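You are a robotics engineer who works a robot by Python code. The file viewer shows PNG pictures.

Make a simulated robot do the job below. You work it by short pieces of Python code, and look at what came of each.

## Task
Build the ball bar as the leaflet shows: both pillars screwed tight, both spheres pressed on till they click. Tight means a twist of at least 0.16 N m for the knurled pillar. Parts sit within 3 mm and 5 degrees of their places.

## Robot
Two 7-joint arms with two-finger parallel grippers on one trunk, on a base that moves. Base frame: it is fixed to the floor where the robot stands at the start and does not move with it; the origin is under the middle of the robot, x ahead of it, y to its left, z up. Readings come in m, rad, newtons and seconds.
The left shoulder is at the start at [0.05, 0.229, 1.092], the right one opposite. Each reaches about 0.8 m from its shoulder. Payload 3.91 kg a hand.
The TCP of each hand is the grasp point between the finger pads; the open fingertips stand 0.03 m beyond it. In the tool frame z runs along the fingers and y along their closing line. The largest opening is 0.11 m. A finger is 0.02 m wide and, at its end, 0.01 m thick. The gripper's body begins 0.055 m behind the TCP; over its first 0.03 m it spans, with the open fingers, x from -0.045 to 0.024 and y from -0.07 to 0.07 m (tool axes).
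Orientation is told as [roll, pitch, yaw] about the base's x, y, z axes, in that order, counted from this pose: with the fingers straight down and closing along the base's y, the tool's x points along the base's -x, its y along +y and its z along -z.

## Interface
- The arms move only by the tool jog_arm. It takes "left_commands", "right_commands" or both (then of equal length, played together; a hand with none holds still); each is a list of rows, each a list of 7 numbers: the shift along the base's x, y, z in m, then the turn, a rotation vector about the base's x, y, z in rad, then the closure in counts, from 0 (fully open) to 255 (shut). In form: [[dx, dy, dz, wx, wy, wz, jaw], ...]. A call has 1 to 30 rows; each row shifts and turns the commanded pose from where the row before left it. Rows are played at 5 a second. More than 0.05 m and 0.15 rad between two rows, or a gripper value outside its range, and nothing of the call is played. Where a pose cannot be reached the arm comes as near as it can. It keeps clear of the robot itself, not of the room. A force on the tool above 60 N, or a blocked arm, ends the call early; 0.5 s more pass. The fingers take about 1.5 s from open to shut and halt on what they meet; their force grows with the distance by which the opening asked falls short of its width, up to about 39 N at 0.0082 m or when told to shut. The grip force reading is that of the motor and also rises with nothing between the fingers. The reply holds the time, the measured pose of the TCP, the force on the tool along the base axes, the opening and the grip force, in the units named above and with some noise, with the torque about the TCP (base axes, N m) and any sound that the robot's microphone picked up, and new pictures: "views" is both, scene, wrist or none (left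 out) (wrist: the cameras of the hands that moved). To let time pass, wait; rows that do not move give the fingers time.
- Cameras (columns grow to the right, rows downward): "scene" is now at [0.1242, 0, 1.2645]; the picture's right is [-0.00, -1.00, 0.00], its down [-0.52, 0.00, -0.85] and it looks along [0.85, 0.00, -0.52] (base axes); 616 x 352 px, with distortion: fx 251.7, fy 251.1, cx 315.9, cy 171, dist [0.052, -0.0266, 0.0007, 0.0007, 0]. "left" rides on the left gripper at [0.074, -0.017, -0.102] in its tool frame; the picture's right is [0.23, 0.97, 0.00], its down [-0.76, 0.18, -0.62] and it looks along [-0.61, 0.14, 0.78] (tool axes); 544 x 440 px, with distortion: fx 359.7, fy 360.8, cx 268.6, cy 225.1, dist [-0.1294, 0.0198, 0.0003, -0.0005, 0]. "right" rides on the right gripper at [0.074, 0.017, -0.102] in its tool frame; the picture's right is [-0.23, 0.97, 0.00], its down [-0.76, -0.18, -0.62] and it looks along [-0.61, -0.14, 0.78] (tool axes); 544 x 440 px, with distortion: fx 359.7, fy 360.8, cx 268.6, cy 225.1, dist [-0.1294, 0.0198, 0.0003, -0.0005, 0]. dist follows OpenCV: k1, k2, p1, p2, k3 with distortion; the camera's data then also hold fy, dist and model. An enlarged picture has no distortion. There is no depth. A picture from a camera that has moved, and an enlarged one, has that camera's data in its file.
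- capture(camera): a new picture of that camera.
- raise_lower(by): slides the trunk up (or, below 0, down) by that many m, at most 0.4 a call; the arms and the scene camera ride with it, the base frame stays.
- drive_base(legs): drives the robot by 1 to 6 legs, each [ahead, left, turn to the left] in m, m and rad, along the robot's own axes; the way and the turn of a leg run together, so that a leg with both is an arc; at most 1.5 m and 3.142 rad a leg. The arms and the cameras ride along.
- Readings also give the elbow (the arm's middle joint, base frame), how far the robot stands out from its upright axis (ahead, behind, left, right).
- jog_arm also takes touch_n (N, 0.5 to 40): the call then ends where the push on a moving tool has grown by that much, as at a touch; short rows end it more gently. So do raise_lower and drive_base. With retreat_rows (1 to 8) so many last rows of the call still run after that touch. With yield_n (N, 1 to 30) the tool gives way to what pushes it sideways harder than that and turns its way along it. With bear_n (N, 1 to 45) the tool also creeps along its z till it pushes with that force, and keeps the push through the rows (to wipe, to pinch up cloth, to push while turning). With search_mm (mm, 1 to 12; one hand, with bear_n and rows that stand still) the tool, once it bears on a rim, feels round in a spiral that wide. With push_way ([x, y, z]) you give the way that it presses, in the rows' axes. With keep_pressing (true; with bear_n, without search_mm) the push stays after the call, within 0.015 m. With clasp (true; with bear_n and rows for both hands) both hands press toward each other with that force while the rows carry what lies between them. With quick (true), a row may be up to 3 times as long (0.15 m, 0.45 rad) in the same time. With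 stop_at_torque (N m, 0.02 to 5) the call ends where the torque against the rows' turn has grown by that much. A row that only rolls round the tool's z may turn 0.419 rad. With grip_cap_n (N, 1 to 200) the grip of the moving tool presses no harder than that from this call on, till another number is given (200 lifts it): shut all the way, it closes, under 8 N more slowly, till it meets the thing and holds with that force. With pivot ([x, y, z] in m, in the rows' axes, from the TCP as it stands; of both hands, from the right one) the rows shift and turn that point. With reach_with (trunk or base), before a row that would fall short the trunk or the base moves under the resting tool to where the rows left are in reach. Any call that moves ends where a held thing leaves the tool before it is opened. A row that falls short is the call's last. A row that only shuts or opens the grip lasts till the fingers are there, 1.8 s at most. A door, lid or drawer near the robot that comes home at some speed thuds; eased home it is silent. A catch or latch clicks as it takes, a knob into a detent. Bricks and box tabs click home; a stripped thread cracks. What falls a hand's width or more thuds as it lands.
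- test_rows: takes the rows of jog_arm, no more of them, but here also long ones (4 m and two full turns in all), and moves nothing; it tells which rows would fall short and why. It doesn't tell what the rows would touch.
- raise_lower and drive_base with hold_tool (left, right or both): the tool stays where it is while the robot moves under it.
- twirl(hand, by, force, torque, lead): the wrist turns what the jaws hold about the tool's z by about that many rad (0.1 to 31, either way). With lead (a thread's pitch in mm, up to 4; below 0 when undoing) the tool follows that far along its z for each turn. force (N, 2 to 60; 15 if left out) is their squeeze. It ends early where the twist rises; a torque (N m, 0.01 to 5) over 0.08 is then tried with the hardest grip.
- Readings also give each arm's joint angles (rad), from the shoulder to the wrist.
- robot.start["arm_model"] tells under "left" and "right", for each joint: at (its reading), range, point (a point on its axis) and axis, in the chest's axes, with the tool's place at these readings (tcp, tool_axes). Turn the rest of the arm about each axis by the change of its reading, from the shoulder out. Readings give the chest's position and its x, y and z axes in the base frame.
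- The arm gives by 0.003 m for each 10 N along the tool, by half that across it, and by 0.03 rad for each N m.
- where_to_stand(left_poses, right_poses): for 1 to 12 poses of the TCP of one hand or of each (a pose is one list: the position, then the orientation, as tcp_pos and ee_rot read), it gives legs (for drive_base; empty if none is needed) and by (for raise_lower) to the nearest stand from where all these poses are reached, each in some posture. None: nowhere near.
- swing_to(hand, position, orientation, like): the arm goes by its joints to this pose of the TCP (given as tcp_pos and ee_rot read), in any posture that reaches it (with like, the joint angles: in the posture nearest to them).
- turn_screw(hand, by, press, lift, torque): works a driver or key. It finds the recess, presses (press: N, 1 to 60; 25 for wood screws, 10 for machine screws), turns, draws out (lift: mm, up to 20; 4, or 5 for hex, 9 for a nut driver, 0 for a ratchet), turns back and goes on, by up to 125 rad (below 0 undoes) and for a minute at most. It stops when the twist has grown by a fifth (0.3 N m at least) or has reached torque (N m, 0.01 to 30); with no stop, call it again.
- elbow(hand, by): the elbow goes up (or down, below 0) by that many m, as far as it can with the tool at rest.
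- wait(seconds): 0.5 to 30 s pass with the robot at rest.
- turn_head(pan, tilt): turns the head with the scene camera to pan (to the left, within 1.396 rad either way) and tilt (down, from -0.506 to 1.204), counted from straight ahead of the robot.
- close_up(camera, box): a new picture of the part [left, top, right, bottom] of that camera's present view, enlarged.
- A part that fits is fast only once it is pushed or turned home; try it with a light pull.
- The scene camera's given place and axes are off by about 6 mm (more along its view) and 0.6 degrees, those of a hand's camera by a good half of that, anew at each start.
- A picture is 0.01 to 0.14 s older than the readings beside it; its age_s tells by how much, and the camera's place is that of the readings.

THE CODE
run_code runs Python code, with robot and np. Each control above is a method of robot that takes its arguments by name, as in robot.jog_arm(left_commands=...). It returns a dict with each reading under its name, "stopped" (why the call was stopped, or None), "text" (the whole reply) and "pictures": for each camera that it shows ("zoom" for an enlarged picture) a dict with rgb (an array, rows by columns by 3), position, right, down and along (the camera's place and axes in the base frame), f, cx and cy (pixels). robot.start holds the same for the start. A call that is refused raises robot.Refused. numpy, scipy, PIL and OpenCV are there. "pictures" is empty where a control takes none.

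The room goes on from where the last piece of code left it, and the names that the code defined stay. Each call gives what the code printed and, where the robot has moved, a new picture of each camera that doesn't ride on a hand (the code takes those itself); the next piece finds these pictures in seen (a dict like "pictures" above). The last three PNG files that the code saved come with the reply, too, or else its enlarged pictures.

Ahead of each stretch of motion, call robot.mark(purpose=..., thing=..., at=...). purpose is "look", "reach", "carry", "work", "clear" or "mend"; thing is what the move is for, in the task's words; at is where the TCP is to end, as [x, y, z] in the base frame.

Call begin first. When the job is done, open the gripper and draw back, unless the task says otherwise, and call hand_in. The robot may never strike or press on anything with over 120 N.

Request:
begin()

```text
The code runs in /workdir/runs/start0.
time_s: 0.0
left_tcp_pos: [0.3935, 0.1397, 1.1288]
left_ee_rot: [0.0, 0.001, 0.002]
left_ft_force: [1.0, 0.0, -0.7]
left_torque: [-0.01, -0.01, -0.05]
left_gripper_width: 0.11
left_gripper_force: 0.1
left_joint angles: [1.929, 0.621, -1.278, 1.759, -1.159, 1.986, -1.871]
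left_elbow: [0.2936, 0.3925, 1.1898]
right_tcp_pos: [0.3674, -0.1967, 1.0594]
right_ee_rot: [-0.001, 0.001, 0.0]
right_ft_force: [-0.4, -0.4, -0.3]
right_torque: [0.0, 0.0, 0.0]
right_gripper_width: 0.1101
right_gripper_force: 0.0
right_joint angles: [1.644, 0.836, -1.103, 2.028, -1.274, 2.011, -1.871]
right_elbow: [0.2721, -0.4466, 1.1187]
trunk travel left (down, up): [-0.312, 0.191]
robot x, y, heading: [0.0019, 0.0019, -0.002]
stands out: [0.437, 0.295, 0.461, 0.516]
chest position: [-0.0001, 0.0004, 1.0921]
chest axes: [[1.0, 0.0, 0.0], [0.0, 1.0, 0.0], [0.0, 0.0, 1.0]]
head pan, tilt: [0.0, 0.548]
at 0 s; pictures: scene
```

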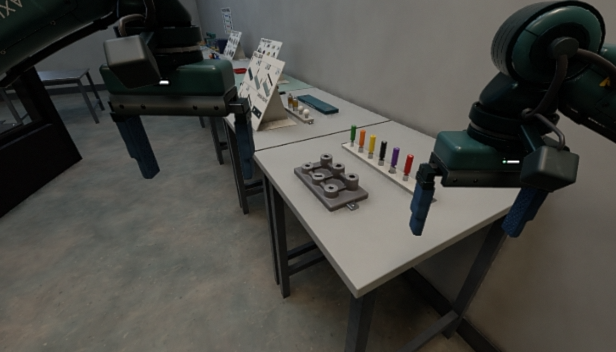

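```python
from PIL import Image
print(robot.start.keys())
print({k:v for k,v in robot.start['pictures']['scene'].items() if k!='rgb'})
print(robot.start['arm_model'])
r=robot.close_up(camera='scene',box=[200,20,360,140])
r=robot.close_up(camera='scene',box=[280,110,440,230])
```

```text
dict_keys(['stopped', 'text', 'time_s', 'left_tcp_pos', 'left_ee_rot', 'left_ft_force', 'left_torque', 'left_gripper_width', 'left_gripper_force', 'left_joint angles', 'left_elbow', 'right_tcp_pos', 'right_ee_rot', 'right_ft_force', 'right_torque', 'right_gripper_width', 'right_gripper_force', 'right_joint angles', 'right_elbow', 'trunk travel left (down, up)', 'robot x, y, heading', 'stands out', 'chest position', 'chest axes', 'head pan, tilt', 'pictures', 'arm_model'])
{'position': array([0.1242, 0.    , 1.2645]), 'right': array([-1.e-04, -1.e+00,  0.e+00]), 'down': array([-0.5207,  0.    , -0.8537]), 'along': array([ 0.8537,  0.    , -0.5207]), 'f': 251.7, 'cx': 315.9, 'cy': 171.0, 'fy': 251.1, 'dist': array([ 0.052 , -0.0266,  0.0007,  0.0007,  0.    ]), 'model': 'radial', 'age_s': 0.093}
{'left': {'at': [1.92876, 0.62221, -1.27758, 1.75982, -1.1582, 1.98653, -1.87047], 'range': [[-1.15192, 2.96706], [-0.40143, 2.56563], [-2.56563, 2.56563], [0.03491, 2.51327], [-2.86234, 2.86234], [-2.00713, 2.00713], [-3.00197, 3.00197]], 'point': [[0.05, 0.1646, 0.0], [0.05, 0.229, 0.0], [0.1208, 0.2832, 0.0265], [0.2944, 0.3941, 0.0976], [0.3369, 0.3188, 0.1438], [0.3921, 0.1406, 0.2263], [0.3922, 0.1405, 0.1713]], 'axis': [[0.0, -1.0, 0.0], [-0.3504, 0.0, 0.9366], [-0.7611, -0.5828, -0.2847], [0.4932, -0.2349, -0.8376], [-0.2707, 0.8736, -0.4044], [0.9551, 0.2963, 0.0006], [-0.0008, 0.0004, 1.0]], 'slides': [False, False, False, False, False, False, False], 'tcp': [0.3923, 0.1405, 0.0363], 'tool_axes':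 [[-1.0, -0.0012, -0.0008], [-0.0012, 1.0, -0.0004], [0.0008, -0.0004, -1.0]]}, 'right': {'at': [1.64358, 0.83654, -1.1027, 2.02877, -1.27479, 2.00992, -1.87099], 'range': [[-1.15192, 2.96706], [-0.40143, 2.56563], [-2.56563, 2.56563], [0.03491, 2.51327], [-2.86234, 2.86234], [-2.00713, 2.00713], [-3.00197, 3.00197]], 'point': [[0.05, -0.1646, 0.0], [0.05, -0.229, 0.0], [0.1121, -0.298, 0.0045], [0.2697, -0.4472, 0.0251], [0.313, -0.3722, 0.0712], [0.3676, -0.1958, 0.1579], [0.3676, -0.1958, 0.1029]], 'axis': [[0.0, -1.0, 0.0], [0.0728, 0.0, -0.9973], [0.6683, -0.7423, 0.0488], [-0.3989, -0.3023, 0.8657], [0.2677, 0.8646, 0.4252], [-0.9553, 0.2958, 0.0], [0.0, 0.0001, -1.0]], 'slides': [False, False, False, False, False, False, False], 'tcp': [0.3676, -0.1958, -0.0321], 'tool_axes': [[-1.0, 0.0001, 0.0], [0.0001, 1.0, 0.0001], [0.0, 0.0001, -1.0]]}}
at 0 s; pictures: 002_zoom.png, 003_zoom.png
```

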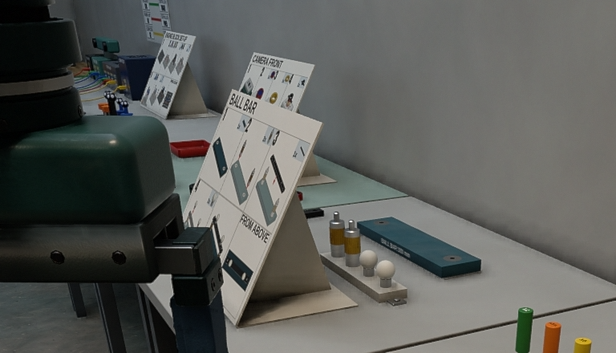

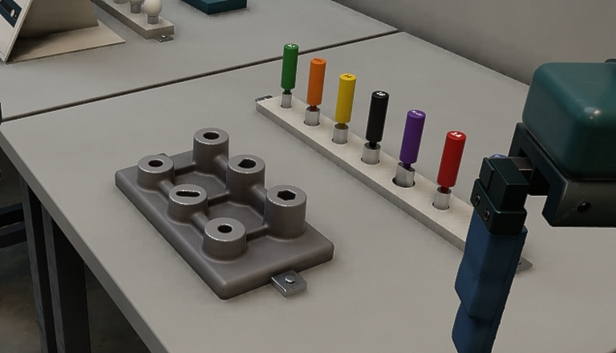

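```python
import cv2
def ray(p,u,v):
    if 'dist' in p and p['dist'] is not None:
        K=np.array([[p['f'],0,p['cx']],[0,p.get('fy',p['f']),p['cy']],[0,0,1]])
        x,y=cv2.undistortPointsIter(np.array([[[u,v]]],float),K,np.array(p['dist'],float),None,None,(3,50,1e-9))[0,0]
    else:
        x=(u-p['cx'])/p['f']; y=(v-p['cy'])/p.get('fy',p['f'])
    d=np.array(p['along'])+x*np.array(p['right'])+y*np.array(p['down'])
    return np.array(p['position']),d/np.linalg.norm(d)
def onz(p,u,v,z):
    o,d=ray(p,u,v); return o+d*(z-o[2])/d[2]
def proj(p,P):
    q=np.array(P,float)-np.array(p['position'])
    x=q@p['right']/(q@p['along']); y=q@p['down']/(q@p['along'])
    if 'dist' in p and p['dist'] is not None:
        k1,k2,p1,p2,k3=p['dist']; r2=x*x+y*y; s=1+k1*r2+k2*r2*r2+k3*r2**3
        x,y=x*s+2*p1*x*y+p2*(r2+2*x*x), y*s+p1*(r2+2*y*y)+2*p2*x*y
    return np.array([p['cx']+p['f']*x,p['cy']+p.get('fy',p['f'])*y])
def tri(obs):
    A=np.zeros((3,3));b=np.zeros(3)
    for p,u,v in obs:
        o,d=ray(p,u,v);M=np.eye(3)-np.outer(d,d);A+=M;b+=M@o
    X=np.linalg.solve(A,b)
    res=[np.linalg.norm(np.cross(X-ray(p,u,v)[0],ray(p,u,v)[1])) for p,u,v in obs]
    return X,np.round(res,4)
def save(p,name,s=1):
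    im=Image.fromarray(np.asarray(p['rgb']).astype(np.uint8))
    if s!=1: im=im.resize((int(im.width*s),int(im.height*s)),Image.LANCZOS)
    im.save(name)
np.set_printoptions(precision=4,suppress=True)
s0=robot.capture(camera='scene')['pictures']['scene']
save(s0,'s0.png',2)
print(onz(s0,286,297,0), onz(s0,246,214,0))
for z in (0.7,0.75,0.8,0.85):
    print(z,[onz(s0,u,v,z)[:2] for u,v in [(356,291),(253,152),(390,121),(225,119),(320,104)]])
z1=robot.close_up(camera='scene',box=[230,45,350,140])['pictures']['zoom']
save(z1,'z1.png',2)
print({k:v for k,v in z1.items() if k!='rgb'}, z1['rgb'].shape)
```

```text
[0.9223 0.1575 0.    ] [1.5765 0.5247 0.    ]
0.7 [array([ 0.4957, -0.0961]), array([1.2291, 0.3083]), array([ 1.6599, -0.4695]), array([1.6959, 0.5867]), array([ 2.0319, -0.0311])]
0.75 [array([ 0.4628, -0.0876]), array([1.1312, 0.281 ]), array([ 1.5239, -0.4279]), array([1.5567, 0.5347]), array([ 1.863 , -0.0284])]
0.8 [array([ 0.4299, -0.0791]), array([1.0334, 0.2537]), array([ 1.3879, -0.3863]), array([1.4175, 0.4827]), array([ 1.694 , -0.0256])]
0.85 [array([ 0.397 , -0.0706]), array([0.9355, 0.2264]), array([ 1.2519, -0.3447]), array([1.2783, 0.4308]), array([ 1.525 , -0.0229])]
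{'position': array([0.1242, 0.    , 1.2645]), 'right': array([-0.0001, -1.    ,  0.    ]), 'down': array([-0.5207,  0.    , -0.8537]), 'along': array([ 0.8537,  0.    , -0.5207]), 'f': 944.4, 'cx': 404.4, 'cy': 468.8, 'age_s': 0.093} (353, 616, 3)
at 0 s; pictures: s0.png, z1.png
```

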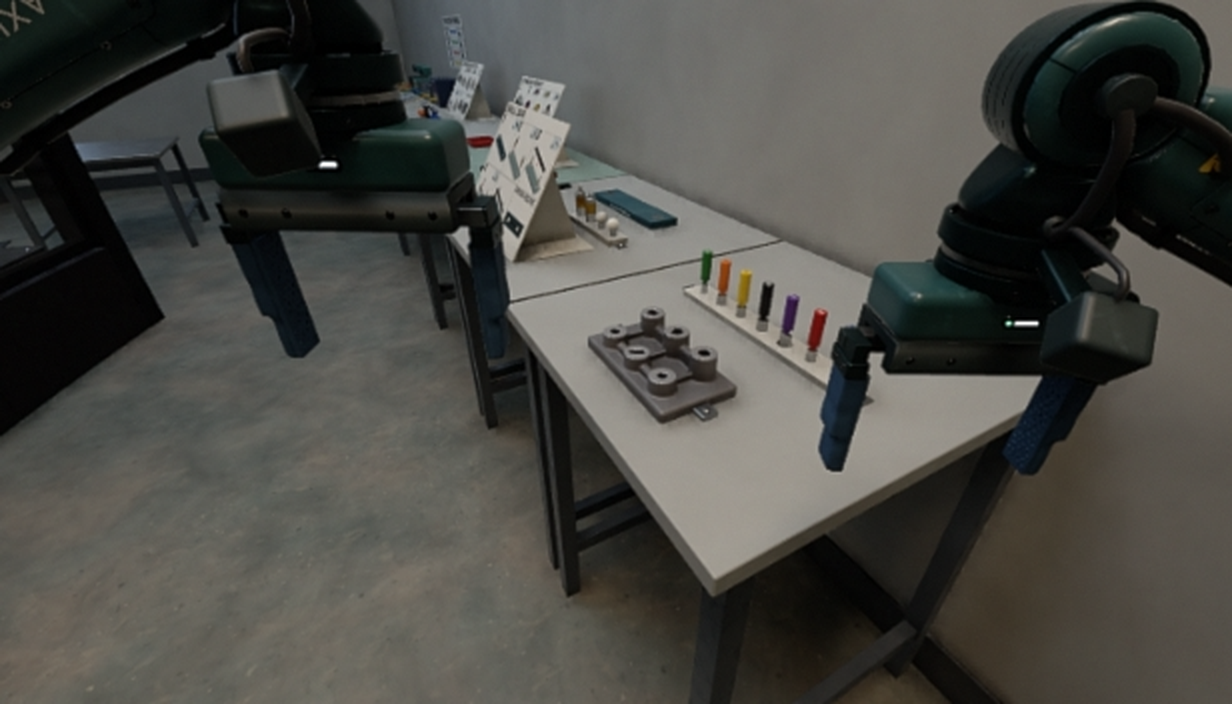

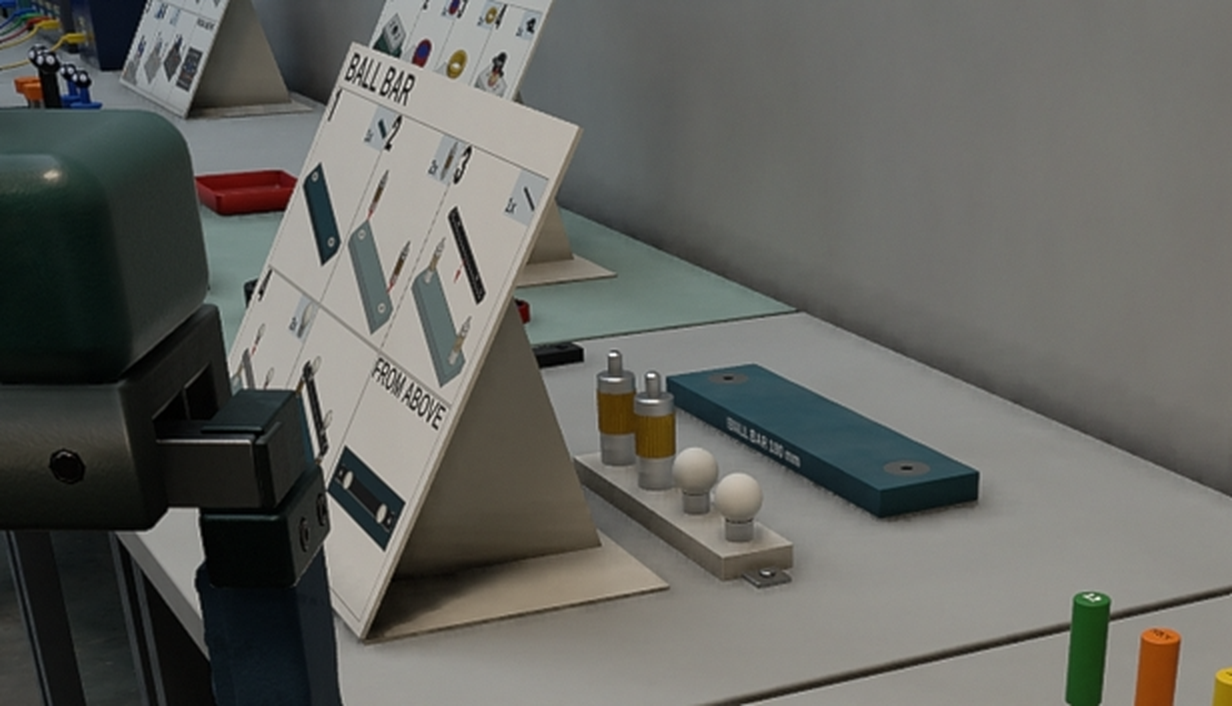

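```python
z=0.84
a=onz(s0,356,291,z);b=onz(s0,225,119,z)
e=(b-a)/np.linalg.norm(b-a); n=np.array([e[1],-e[0],0]); print(e,n,np.degrees(np.arctan2(e[1],e[0])))
def tb(P): return np.array([P@e,P@n,P[2]])
for nm,(u,v) in dict(c0=(356,291),c1=(253,152),c2=(225,119),b1=(390,121)).items(): print(nm,tb(onz(s0,u,v,z)))
for nm,(u,v) in dict(leafFR=(362,640),leafBR=(668,588),rackFR=(722,581),rackFL=(577,478),baseFR=(880,517),baseBR=(978,501),baseFL=(668,402),bar=(583,360),tBL=(803,312)).items(): print(nm,onz(z1,u/2,v/2,z),tb(onz(z1,u/2,v/2,z)))
for nm,(u,v) in dict(blackcab=(82,158),blackcab2=(0,217)).items(): print(nm,onz(s0,u,v,0),tb(onz(s0,u,v,0)))
```

```text
[ 0.8692  0.4945 -0.    ] [ 0.4945 -0.8692  0.    ] 29.633940673628697
c0 [0.3151 0.2624 0.84  ]
c1 [0.9448 0.2707 0.84  ]
c2 [1.3534 0.2624 0.84  ]
b1 [0.9372 0.9393 0.84  ]
leafFR [1.1528 0.26   0.84  ] [1.1306 0.344  0.84  ]
leafBR [1.2362 0.0872 0.84  ] [1.1177 0.5354 0.84  ]
rackFR [1.2483 0.0543 0.84  ] [1.1118 0.5701 0.84  ]
rackFL [1.454  0.1665 0.84  ] [1.3461 0.5743 0.84  ]
baseFR [ 1.3693 -0.0484  0.84  ] [1.1662 0.7191 0.84  ]
baseBR [ 1.4029 -0.1176  0.84  ] [1.1613 0.7959 0.84  ]
baseFL [1.6499 0.1136 0.84  ] [1.4902 0.7171 0.84  ]
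bar [1.7803 0.1955 0.84  ] [1.6441 0.7104 0.84  ]
tBL [1.9549 0.0055 0.84  ] [1.7019 0.9619 0.84  ]
blackcab [2.458  2.4083 0.    ] [ 3.3273 -0.8779  0.    ]
blackcab2 [1.551  2.3228 0.    ] [ 2.4966 -1.2521  0.    ]
at 0 s; pictures: none, as the robot has not moved
```

```python
def onplane(p,u,v,nn,c):
    o,d=ray(p,u,v); return o+d*(c-o@nn)/(d@nn)
P=onplane(z1,290,62.5,e,1.123);print(tb(P))
print(tb(onz(z1,176,21.5,P[2])))
print(tb(onplane(z1,614/2,350/2,n,0.59)),tb(onplane(z1,653/2,371/2,n,0.59)),tb(onplane(z1,696/2,470/2,n,0.59)),tb(onplane(z1,739/2,496/2,n,0.59)))
for c in ('left','right'):
    p=robot.capture(camera=c)['pictures'][c]; save(p,c+'.png',1.5)
z2=robot.close_up(camera='scene',box=[275,85,345,130])['pictures']['zoom']
save(z2,'z2.png',2)
```

```text
[1.123  0.4969 1.1082]
[1.5529 0.5097 1.1082]
[1.3044 0.59   0.9376] [1.2433 0.59   0.9374] [1.1843 0.59   0.8877] [1.1249 0.59   0.8875]
at 0 s; pictures: left.png, right.png, z2.png
```

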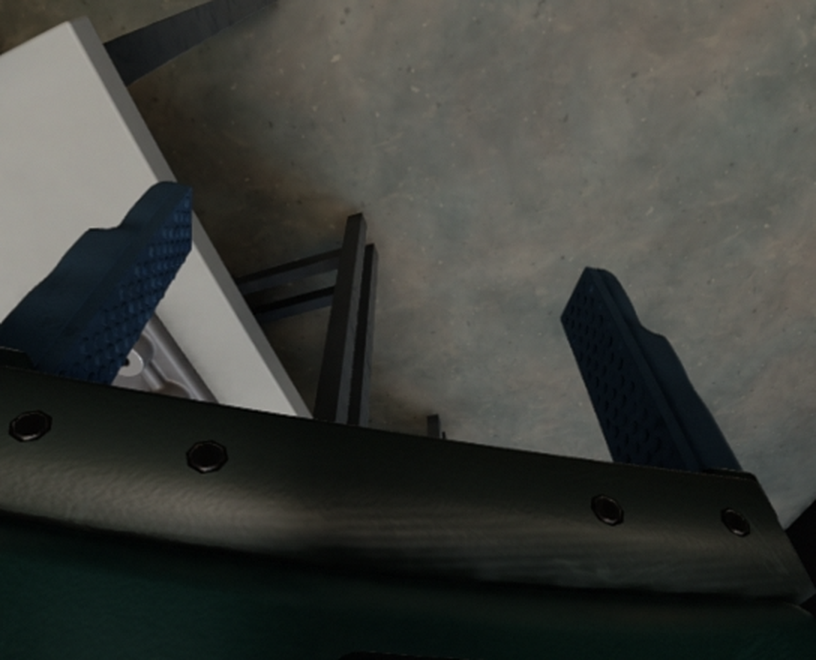

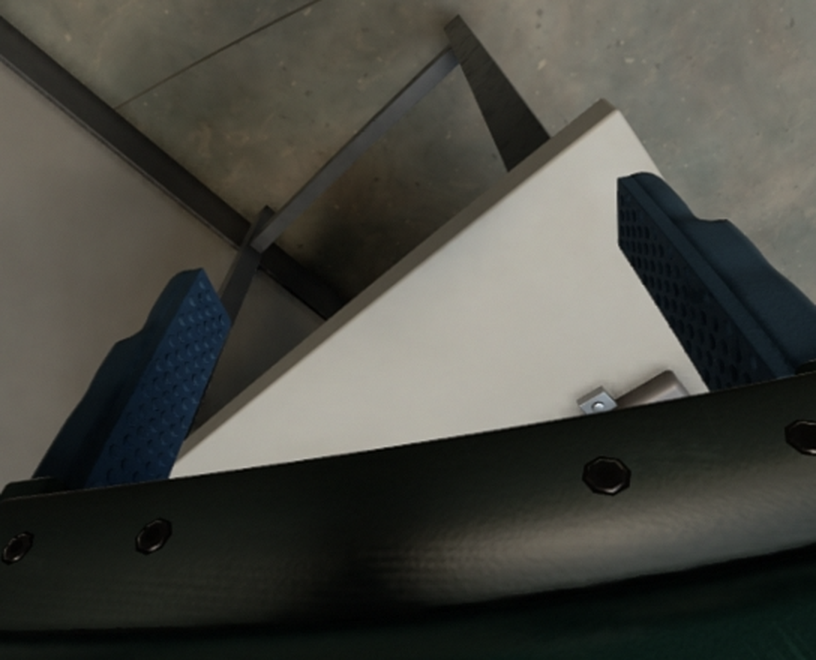

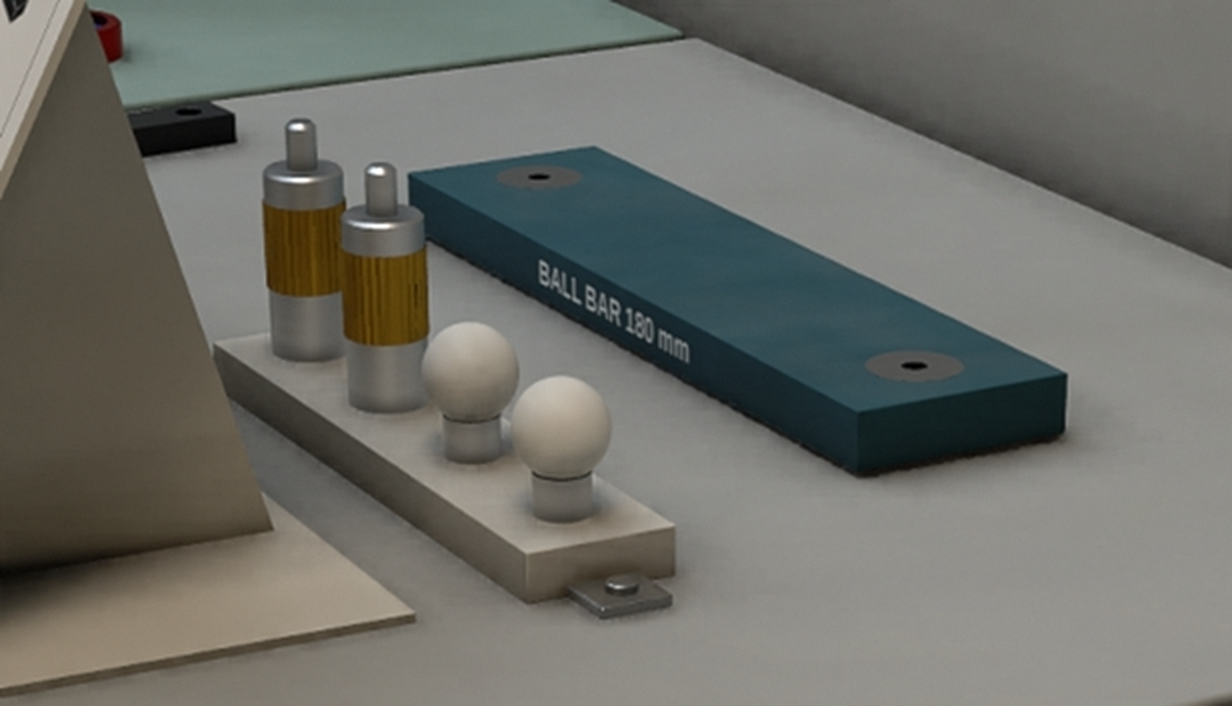

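```python
pr=robot.capture(camera='right')['pictures']['right']
print(tri([(s0,356.5,291.5),(pr,616/1.5,110/1.5)]))
for z in (0.85,0.88,0.9,0.92,0.95):
    A=onz(z2,539/2,177/2,z);B=onz(z2,914/2,366/2,z);print(z,np.linalg.norm(A-B),tb(A),tb(B))
```

```text
(array([ 0.4047, -0.0734,  0.8373]), array([0.0003, 0.0003]))
0.85 0.27472379977446354 [1.4966 0.7754 0.85  ] [1.2219 0.7752 0.85  ]
0.88 0.25484029195001484 [1.3961 0.7237 0.88  ] [1.1413 0.7235 0.88  ]
0.9 0.24158462006704942 [1.3291 0.6893 0.9   ] [1.0875 0.6891 0.9   ]
0.92 0.2283289481840838 [1.2621 0.6548 0.92  ] [1.0338 0.6546 0.92  ]
0.95 0.20844544035963508 [1.1616 0.6031 0.95  ] [0.9532 0.603  0.95  ]
at 0 s; pictures: none, as the robot has not moved
```

```python
def W(E,N,Z): return E*e+N*n+np.array([0,0,Z])
yawN=np.arctan2(n[1],n[0])
def stand(res):
    print(res['text'])
for hand,pts in (('right',[(1.195,0.757,0.93),(1.243,0.59,0.92),(1.125,0.59,0.9)]),('left',[(1.46,0.757,0.93),(1.304,0.59,0.92),(1.66,0.58,0.87)]),('left',[(1.46,0.757,0.93)])):
    res=robot.where_to_stand(**{hand+'_poses':[list(W(*p))+[0,0,yawN] for p in pts]})
    print(res)
```

```text
{'stopped': None, 'text': 'legs: [[1.125, 0.6, 0.0]]\nby: 0.0', 'legs': [[1.125, 0.6, 0.0]], 'by': 0.0, 'pictures': {}}
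{'stopped': None, 'text': 'legs: [[1.2, 0.6, 0.0], [0.0, 0.0, -1.571]]\nby: 0.0', 'legs': [[1.2, 0.6, 0.0], [0.0, 0.0, -1.571]], 'by': 0.0, 'pictures': {}}
{'stopped': None, 'text': 'legs: [[1.2, 0.6, 0.0], [0.0, 0.0, -1.571]]\nby: 0.0', 'legs': [[1.2, 0.6, 0.0], [0.0, 0.0, -1.571]], 'by': 0.0, 'pictures': {}}
at 0 s; pictures: scene
```

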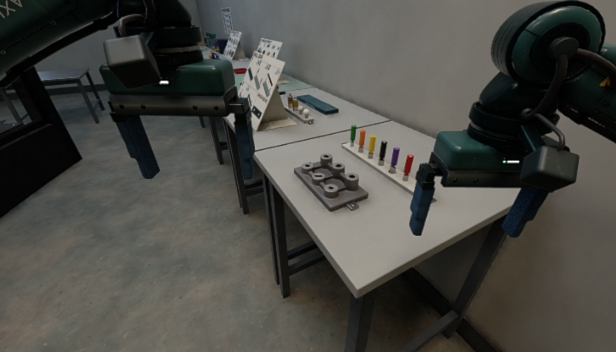

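```python
z3=robot.close_up(camera='scene',box=[228,50,298,135])['pictures']['zoom']
robot.mark(purpose='reach',thing='ball bar table',at=[0.39,0.14,1.31])
r=robot.raise_lower(by=0.18)
print(r['text'])
s1=robot.capture(camera='scene')['pictures']['scene']
c=proj(s1,W(1.3,0.68,0.87))
z4=robot.close_up(camera='scene',box=[c[0]-50,c[1]-29,c[0]+50,c[1]+29])['pictures']['zoom']
save(z4,'z4.png',2)
c=proj(s1,W(1.3,0.45,0.97))
z5=robot.close_up(camera='scene',box=[c[0]-80,c[1]-50,c[0]+80,c[1]+50])['pictures']['zoom']
save(z5,'z5.png',2)
```

```text
time_s: 2.9
left_tcp_pos: [0.3922, 0.1396, 1.3075]
left_ee_rot: [0.0, -0.001, 0.002]
left_ft_force: [1.6, 0.3, -1.0]
left_torque: [0.01, 0.01, 0.03]
left_gripper_width: 0.11
left_gripper_force: 0.1
left_joint angles: [1.927, 0.623, -1.278, 1.761, -1.159, 1.984, -1.869]
left_elbow: [0.2945, 0.3953, 1.3685]
right_tcp_pos: [0.3676, -0.1971, 1.2392]
right_ee_rot: [-0.001, 0.001, 0.0]
right_ft_force: [0.4, 0.4, -0.8]
right_torque: [0.0, 0.01, -0.05]
right_gripper_width: 0.1101
right_gripper_force: 0.1
right_joint angles: [1.644, 0.838, -1.105, 2.03, -1.276, 2.009, -1.871]
right_elbow: [0.2708, -0.4454, 1.2973]
trunk travel left (down, up): [-0.492, 0.011]
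robot x, y, heading: [0.0019, 0.0019, -0.002]
stands out: [0.437, 0.295, 0.461, 0.516]
chest position: [0.0011, 0.0012, 1.2716]
chest axes: [[1.0, 0.0, -0.0001], [0.0, 1.0, 0.0], [0.0001, 0.0, 1.0]]
head pan, tilt: [0.0, 0.548]
at 3 s; pictures: scene, z4.png, z5.png
```

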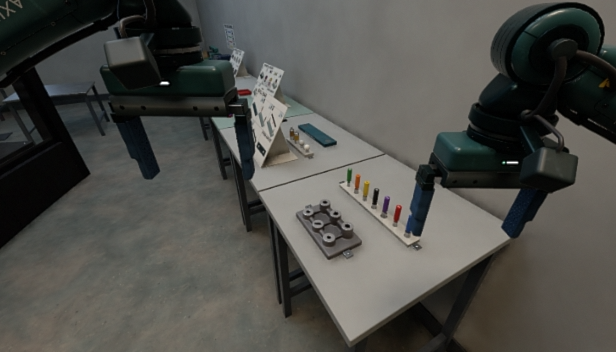

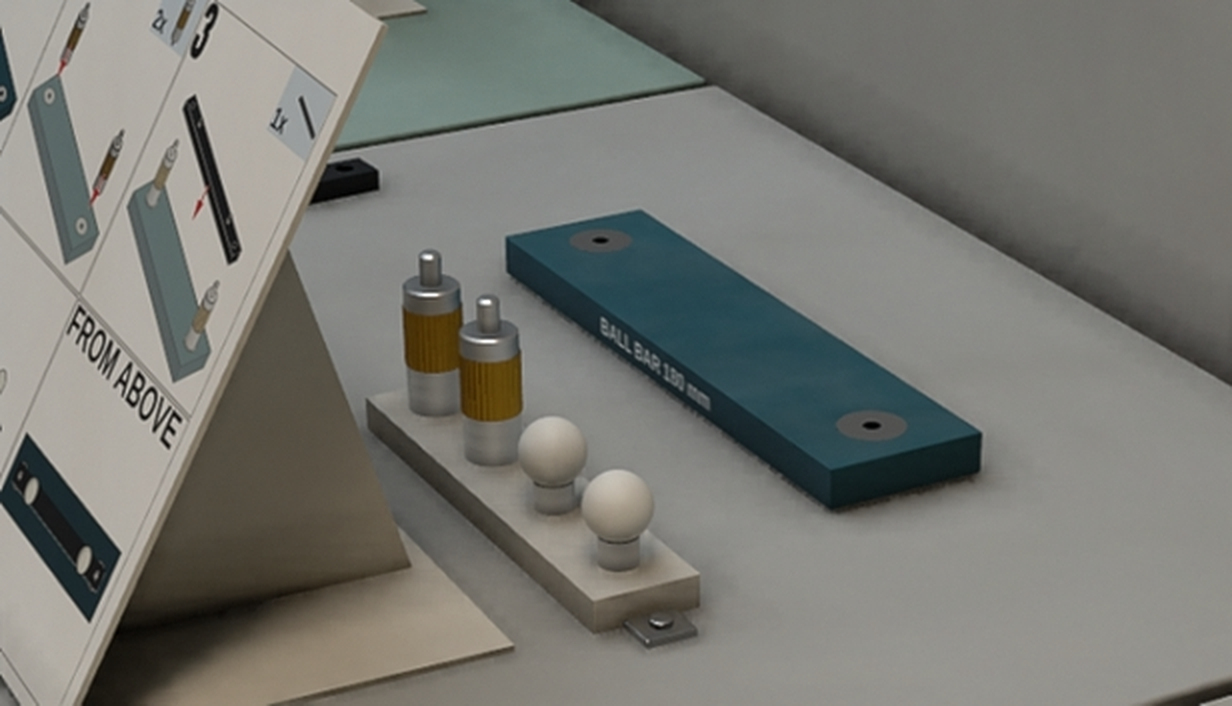

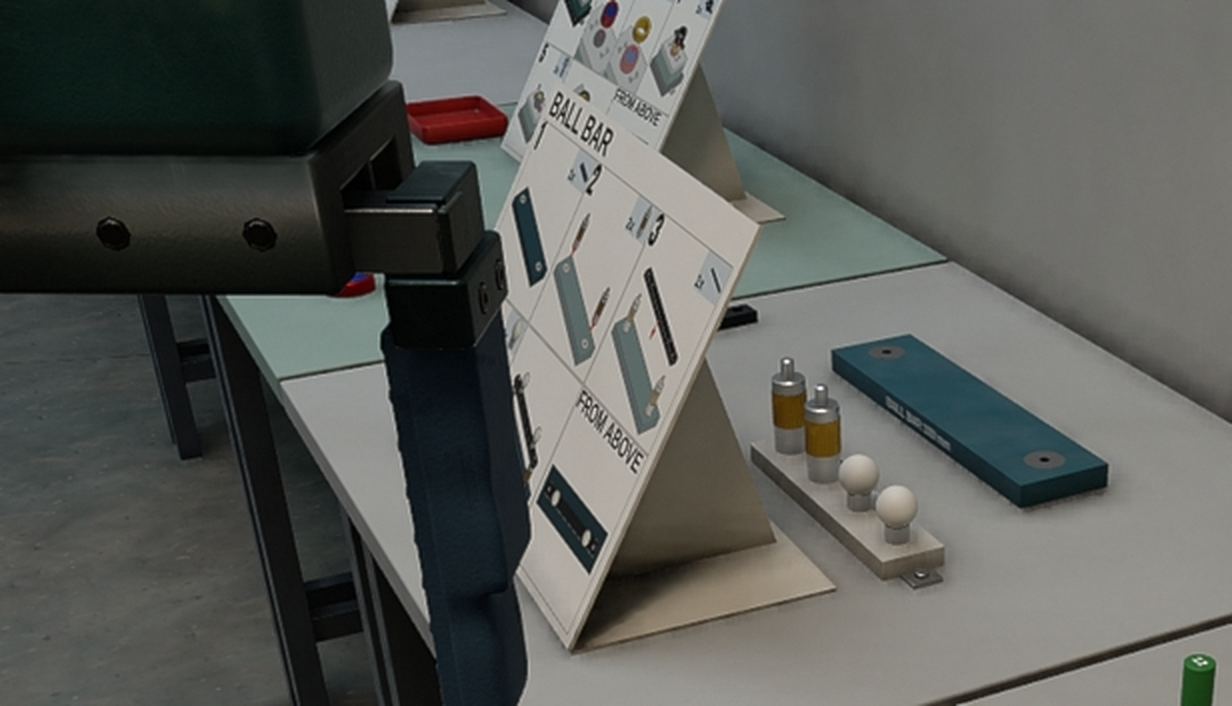

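```python
pairs=dict(holeL=((539,177),(600,240)),holeR=((914,366),(872,425)),pinL=((300,122),(429,254)),pinR=((380,167),(488,299)),sphL=((470,370),(552,451)),sphR=((561,426),(618,505)),baseFRb=((860,475),(833,509)),baseFRt=((859,412),(832,471)),bar=((235,112),(378,168)),rackFRt=((527,554),(595,600)))
for k,(a,b) in pairs.items():
    X,res=tri([(z2,a[0]/2,a[1]/2),(z4,b[0]/2,b[1]/2)]);print(k,tb(X),res)
X,res=tri([(z1,580/2,125/2),(z5,760/2,224/2)]);print(tb(X),res)
X,res=tri([(z1,362/2,640/2),(z5,570/2,651/2)]);print(tb(X),res)
print(tb(onz(z5,281/2,379/2,0.837)))
```

```text
holeL [1.4346 0.743  0.8686] [0.0004 0.0004]
holeR [1.1754 0.7451 0.8674] [0.0002 0.0002]
pinL [1.2951 0.5857 0.9389] [0.0004 0.0004]
pinR [1.2382 0.587  0.9375] [0.0002 0.0002]
sphL [1.1784 0.5862 0.8899] [0.0004 0.0004]
sphR [1.1202 0.587  0.889 ] [0.0003 0.0003]
baseFRb [1.1522 0.7109 0.8436] [0.0002 0.0002]
baseFRt [1.1409 0.703  0.8686] [0.0002 0.0002]
bar [1.612  0.6977 0.8595] [0.0003 0.0003]
rackFRt [1.0992 0.5643 0.8604] [0. 0.]
[1.1015 0.4872 1.1116] [0.0004 0.0004]
[1.1056 0.3368 0.8504] [0.0002 0.0002]
[1.7165 0.2768 0.837 ]
at 3 s; pictures: none, as the robot has not moved
```

```python
robot.mark(purpose='look',thing='way to the ball bar table',at=[0.39,0.14,1.31])
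r=robot.turn_head(pan=0.9,tilt=0.75)
```

```text
at 4 s; pictures: scene
```

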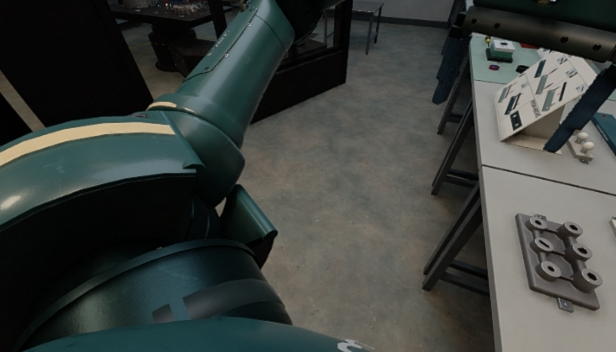

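```python
p=seen['scene']
print([tb(onz(p,u,v,0)) for u,v in [(252,123),(150,100),(30,130)]])
def R2(t): return np.array([[np.cos(t),-np.sin(t)],[np.sin(t),np.cos(t)]])
def leg(fr,to):
    th=to[2]-fr[2]; D=R2(-fr[2])@(np.array(to[:2])-np.array(fr[:2]))
    k=1 if abs(th)<1e-6 else (th/2)/np.sin(th/2)
    v=k*R2(-th/2)@D
    return [float(v[0]),float(v[1]),float(th)]
P1=[0.08,0.29,0.0]; P2=list(W(1.3,-0.25,0)[:2])+[yawN]
legs=[leg([0,0,0],P1),leg(P1,P2)];print(legs)
robot.mark(purpose='reach',thing='ball bar table',at=list(W(1.44,0.14,1.31)))
r=robot.drive_base(legs=legs);print(r['text'])
r=robot.turn_head(pan=0,tilt=0.85)
x=r['robot x, y, heading'];print(tb(np.array([x[0],x[1],0])))
```

```text
[array([ 1.9609, -1.479 ,  0.    ]), array([ 1.9363, -2.8348,  0.    ]), array([ 1.0318, -3.4217,  0.    ])]
[[0.08, 0.29, 0.0], [0.5387075948110766, 1.0043506177061279, -1.0535864916994095]]
time_s: 16.4
left_tcp_pos: [1.3308, 0.6186, 1.3078]
left_ee_rot: [0.001, -0.001, -1.023]
left_ft_force: [-0.9, 0.2, 0.4]
left_torque: [0.0, 0.03, -0.02]
left_gripper_width: 0.11
left_gripper_force: 0.1
left_joint angles: [1.929, 0.621, -1.278, 1.761, -1.159, 1.986, -1.869]
left_elbow: [1.4965, 0.8331, 1.3701]
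right_tcp_pos: [1.0327, 0.4647, 1.2384]
right_ee_rot: [-0.001, -0.001, -1.027]
right_ft_force: [0.4, -0.4, 0.4]
right_torque: [-0.03, 0.03, 0.0]
right_gripper_width: 0.1101
right_gripper_force: 0.0
right_joint angles: [1.644, 0.836, -1.105, 2.028, -1.274, 2.009, -1.871]
right_elbow: [0.7659, 0.4171, 1.2998]
trunk travel left (down, up): [-0.492, 0.011]
robot x, y, heading: [1.0051, 0.8778, -1.024]
stands out: [0.437, 0.295, 0.462, 0.515]
chest position: [1.0076, 0.8812, 1.2721]
chest axes: [[0.5198, -0.8543, -0.0001], [0.8543, 0.5198, -0.0003], [0.0003, 0.0001, 1.0]]
head pan, tilt: [0.899, 0.75]
cut short: leg 2
[ 1.3077 -0.266   0.    ]
at 18 s; pictures: scene
```

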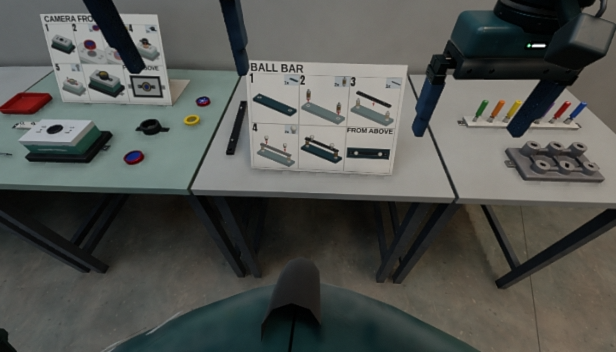

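```python
s2=seen['scene']
a=robot.close_up(camera='scene',box=[240,58,412,178])['pictures']['zoom'];save(a,'a.png',2);zl=a
a=robot.close_up(camera='scene',box=[298,72,404,126])['pictures']['zoom'];save(a,'b.png',2)
a=robot.close_up(camera='scene',box=[248,120,348,172])['pictures']['zoom'];save(a,'c.png',2)
```

```text
at 18 s; pictures: a.png, b.png, c.png
```

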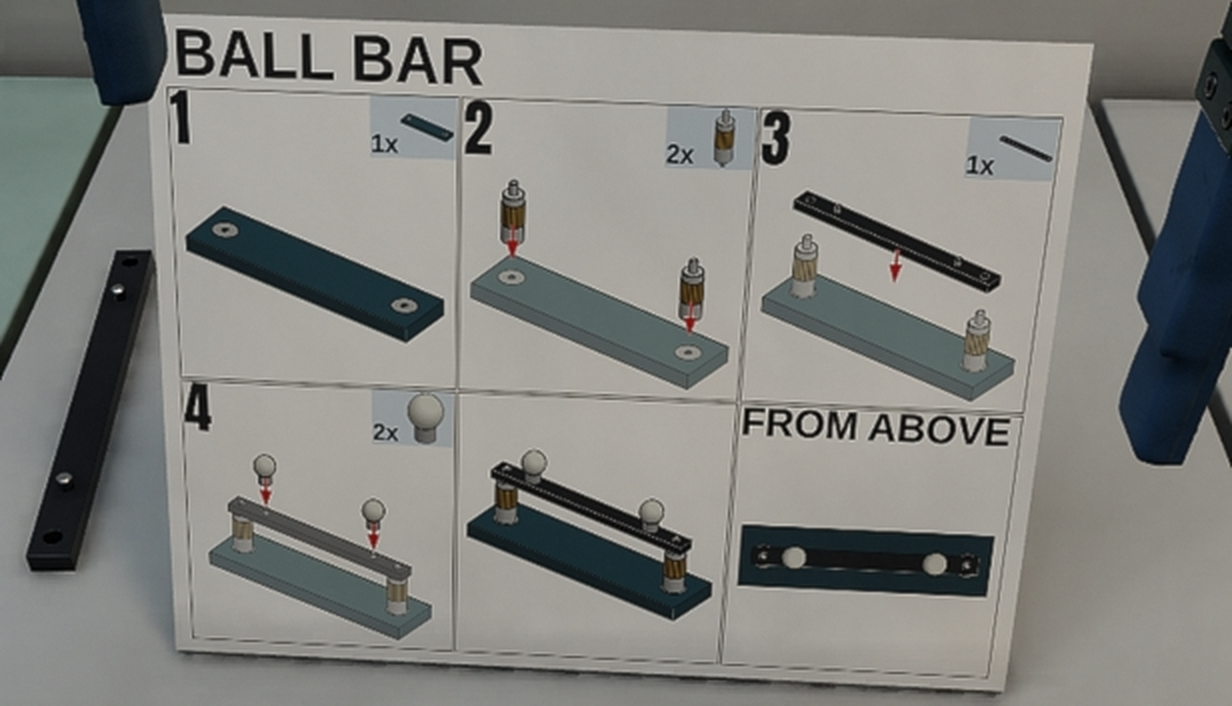

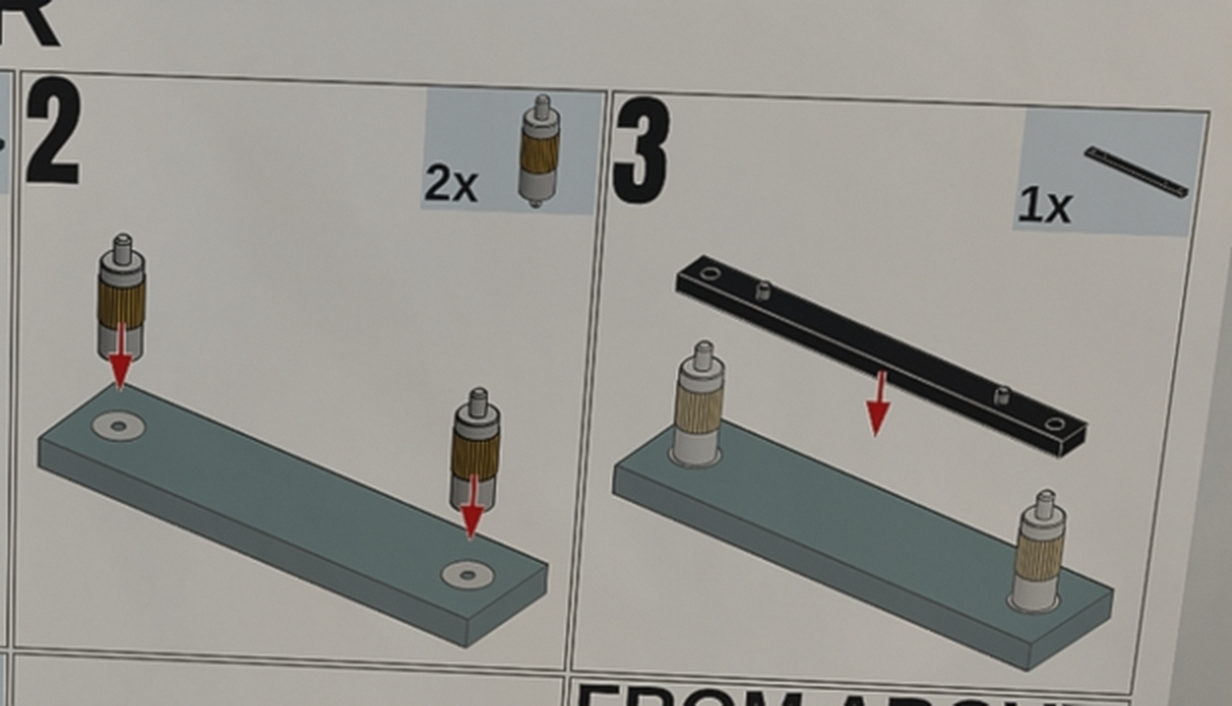

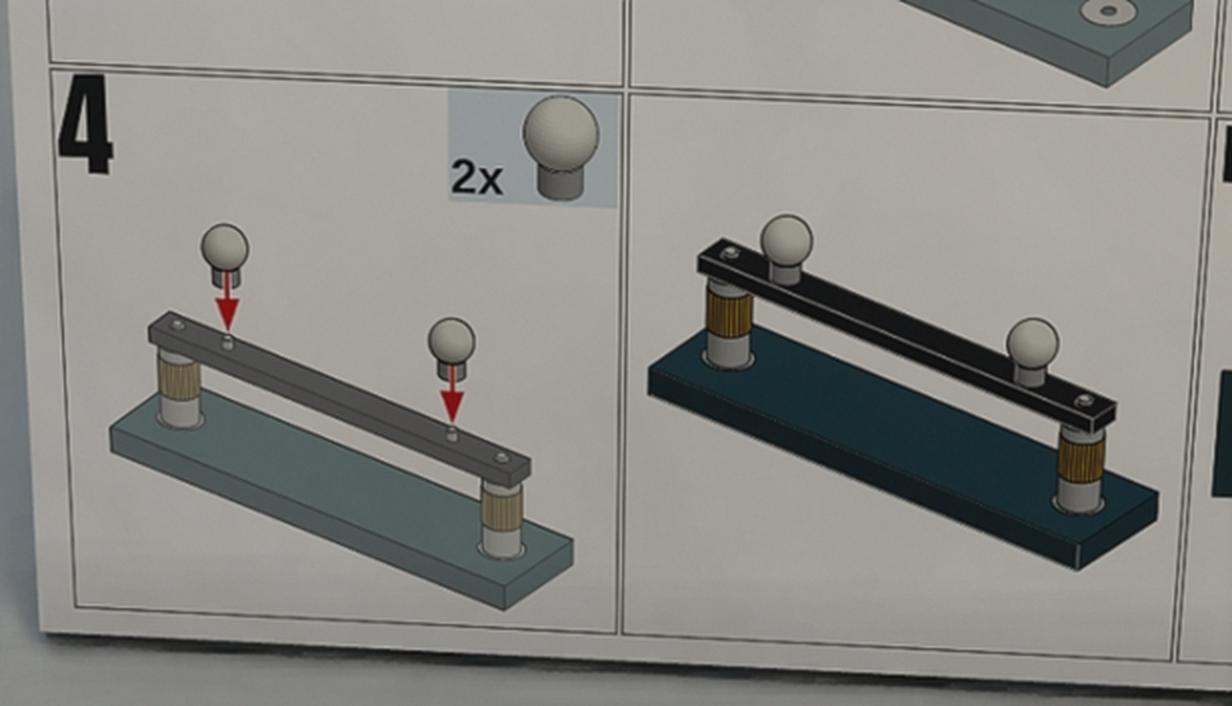

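```python
X,res=tri([(z1,580/2,125/2),(z5,760/2,224/2),(zl,1094/2,44/2)]);print('TR',tb(X),res)
X,res=tri([(z1,362/2,640/2),(z5,570/2,651/2),(zl,1005/2,691/2)]);print('BR',tb(X),res)
X,res=tri([(z2,188/2,112/2),(z4,344/2,168/2),(zl,129/2,262/2)]);print('bar far hole',tb(X),res)
X,res=tri([(z2,235/2,112/2),(z4,378/2,168/2),(zl,152/2,251/2)]);print('bar far corner',tb(X),res)
print('BL',tb(onz(zl,176/2,651/2,0.842)))
print('near hole',tb(onz(zl,52/2,537/2,0.852)),tb(onz(zl,129/2,262/2,0.852)))
save(s2,'s2.png',2)
for nm,(u,v,z) in dict(cl=(189,193,.837),cr=(458,201,.837),legl=(258,277,0),legr=(381,281,0)).items(): print(nm,tb(onz(s2,u,v,z)))
print(s2['position'],tb(s2['position']))
for c in ('left','right'):
    p=robot.capture(camera=c)['pictures'][c]; save(p,c+'.png',1.5); globals()['h_'+c]=p
```

```text
TR [1.1    0.486  1.1107] [0.0014 0.0014 0.0027]
BR [1.1055 0.336  0.8497] [0.0013 0.0009 0.0022]
bar far hole [1.6227 0.6816 0.8585] [0.0009 0.0005 0.0013]
bar far corner [1.6107 0.6965 0.8588] [0.0014 0.0012 0.0025]
BL [1.5286 0.3538 0.842 ]
near hole [1.6095 0.4262 0.852 ] [1.6256 0.689  0.852 ]
cl [1.6865 0.2613 0.837 ]
cr [0.9374 0.2577 0.837 ]
legl [1.644  0.3141 0.    ]
legr [0.9798 0.3148 0.    ]
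[1.0656 0.7855 1.4177] [ 1.3146 -0.1559  1.4177]
at 18 s; pictures: s2.png, left.png, right.png
```

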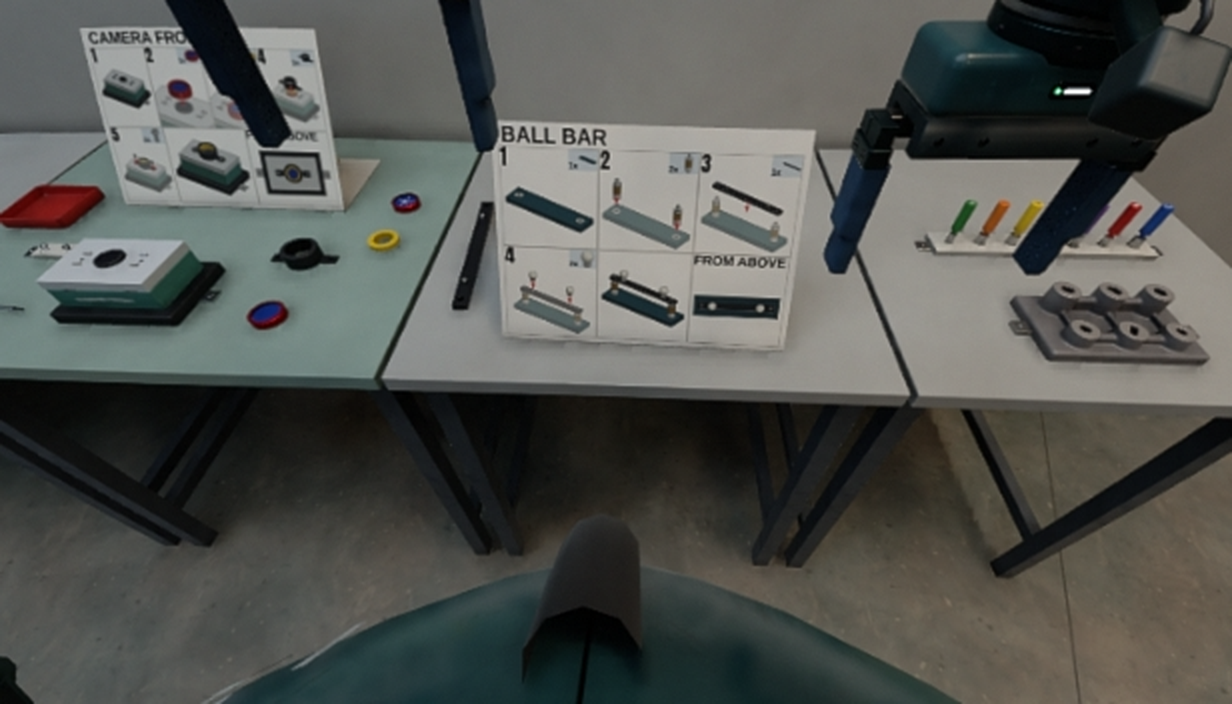

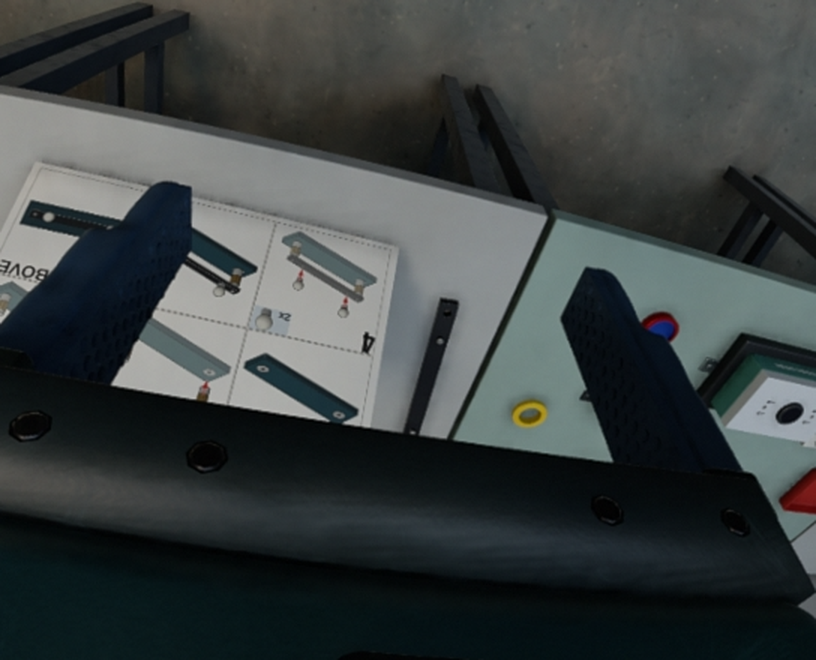

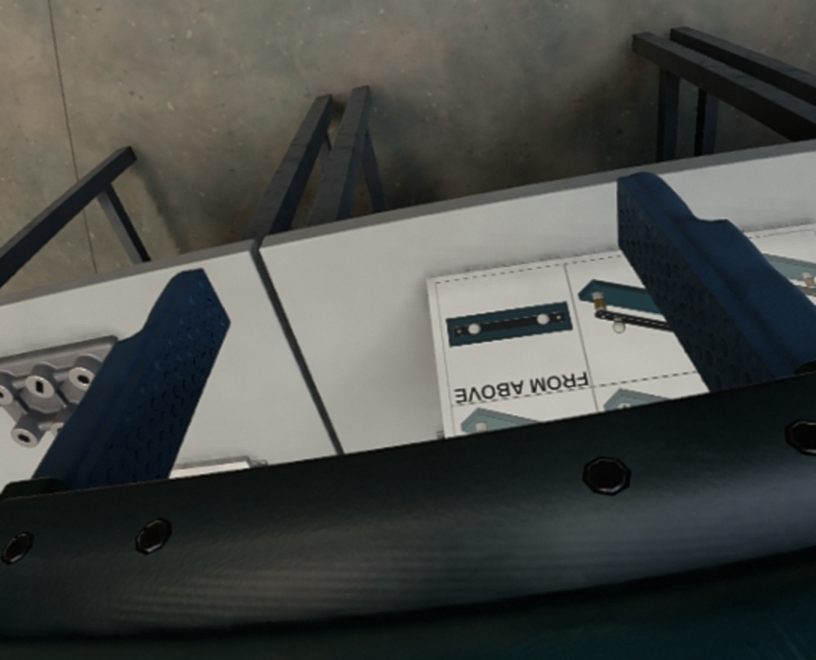

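```python
from scipy.spatial.transform import Rotation as Rot
AM=robot.start['arm_model']
def fk(hand,q,chestp,chestR):
    m=AM[hand];R=np.eye(3);t=np.zeros(3);pts=[];axs=[]
    for i in range(7):
        p=np.array(m['point'][i]);a=np.array(m['axis'][i]);a=a/np.linalg.norm(a)
        pts.append(R@p+t);axs.append(R@a)
        Ri=Rot.from_rotvec(a*(q[i]-m['at'][i])).as_matrix()
        t=R@(p-Ri@p)+t;R=R@Ri
    tcp=R@np.array(m['tcp'])+t;T=R@np.array(m['tool_axes']).T
    return np.array(pts)@chestR.T+chestp,np.array(axs)@chestR.T,chestR@tcp+chestp,chestR@T
def chest(r): return np.array(r['chest position']),np.array(r['chest axes']).T
for h in ('left','right'):
    P,A,t,T=fk(h,r[h+'_joint angles'],*chest(r));print(t,r[h+'_tcp_pos'],P[3],r[h+'_elbow'])
cur=r['robot x, y, heading']
def endof(cur,legs):
    x=np.array(cur,float)
    for l in legs:
        th=l[2];k=1 if abs(th)<1e-6 else np.sin(th/2)/(th/2)
        x[:2]+=R2(x[2]+th/2)@np.array(l[:2])*k;x[2]+=th
    return np.array([x[:2]@e[:2],x[:2]@n[:2],np.degrees(x[2]-yawN)])
def ws(L=None,Rr=None):
    kw={}
    if L: kw['left_poses']=[list(W(*p[:3]))+[0,0,yawN+p[3]] for p in L]
    if Rr: kw['right_poses']=[list(W(*p[:3]))+[0,0,yawN+p[3]] for p in Rr]
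    res=robot.where_to_stand(**kw)
    print(res['text'].replace('\n',' '), endof(cur,res['legs']) if res.get('legs') is not None else None)
for N in (0.6,0.65,0.7,0.745,0.78,0.82):
    ws([(1.435,N,0.93,0)],[(1.175,N,0.93,0)])
for N in (0.745,0.8,0.85,0.9,0.95):
    ws([(1.305,N,0.93,0)])
```

```text
[1.3307 0.6189 1.3082] [1.3305, 0.6185, 1.3078] [1.4968 0.8341 1.3698] [1.4965, 0.8331, 1.3701]
[1.0313 0.4654 1.2396] [1.0325, 0.4646, 1.2384] [0.7656 0.4182 1.2973] [0.7659, 0.4171, 1.2998]
legs: [[0.375, 0.0, 0.0]] by: 0.0 [1.3188 0.1088 1.6952]
legs: [[0.375, 0.0, 0.0]] by: -0.1 [1.3188 0.1088 1.6952]
legs: [[0.375, 0.0, 0.0]] by: -0.1 [1.3188 0.1088 1.6952]
legs: None by: None None
legs: None by: None None
legs: None by: None None
legs: [[0.3, -0.075, 0.0], [0.0, 0.0, -1.047]] by: -0.1 [  1.2416   0.0361 -58.2935]
legs: [[0.375, 0.0, 0.0], [0.0, 0.0, -1.571]] by: -0.3 [  1.3188   0.1088 -88.3165]
legs: [[0.375, 0.0, 0.0], [0.0, 0.0, -1.571]] by: -0.3 [  1.3188   0.1088 -88.3165]
legs: None by: None None
legs: None by: None None
at 18 s; pictures: scene
```

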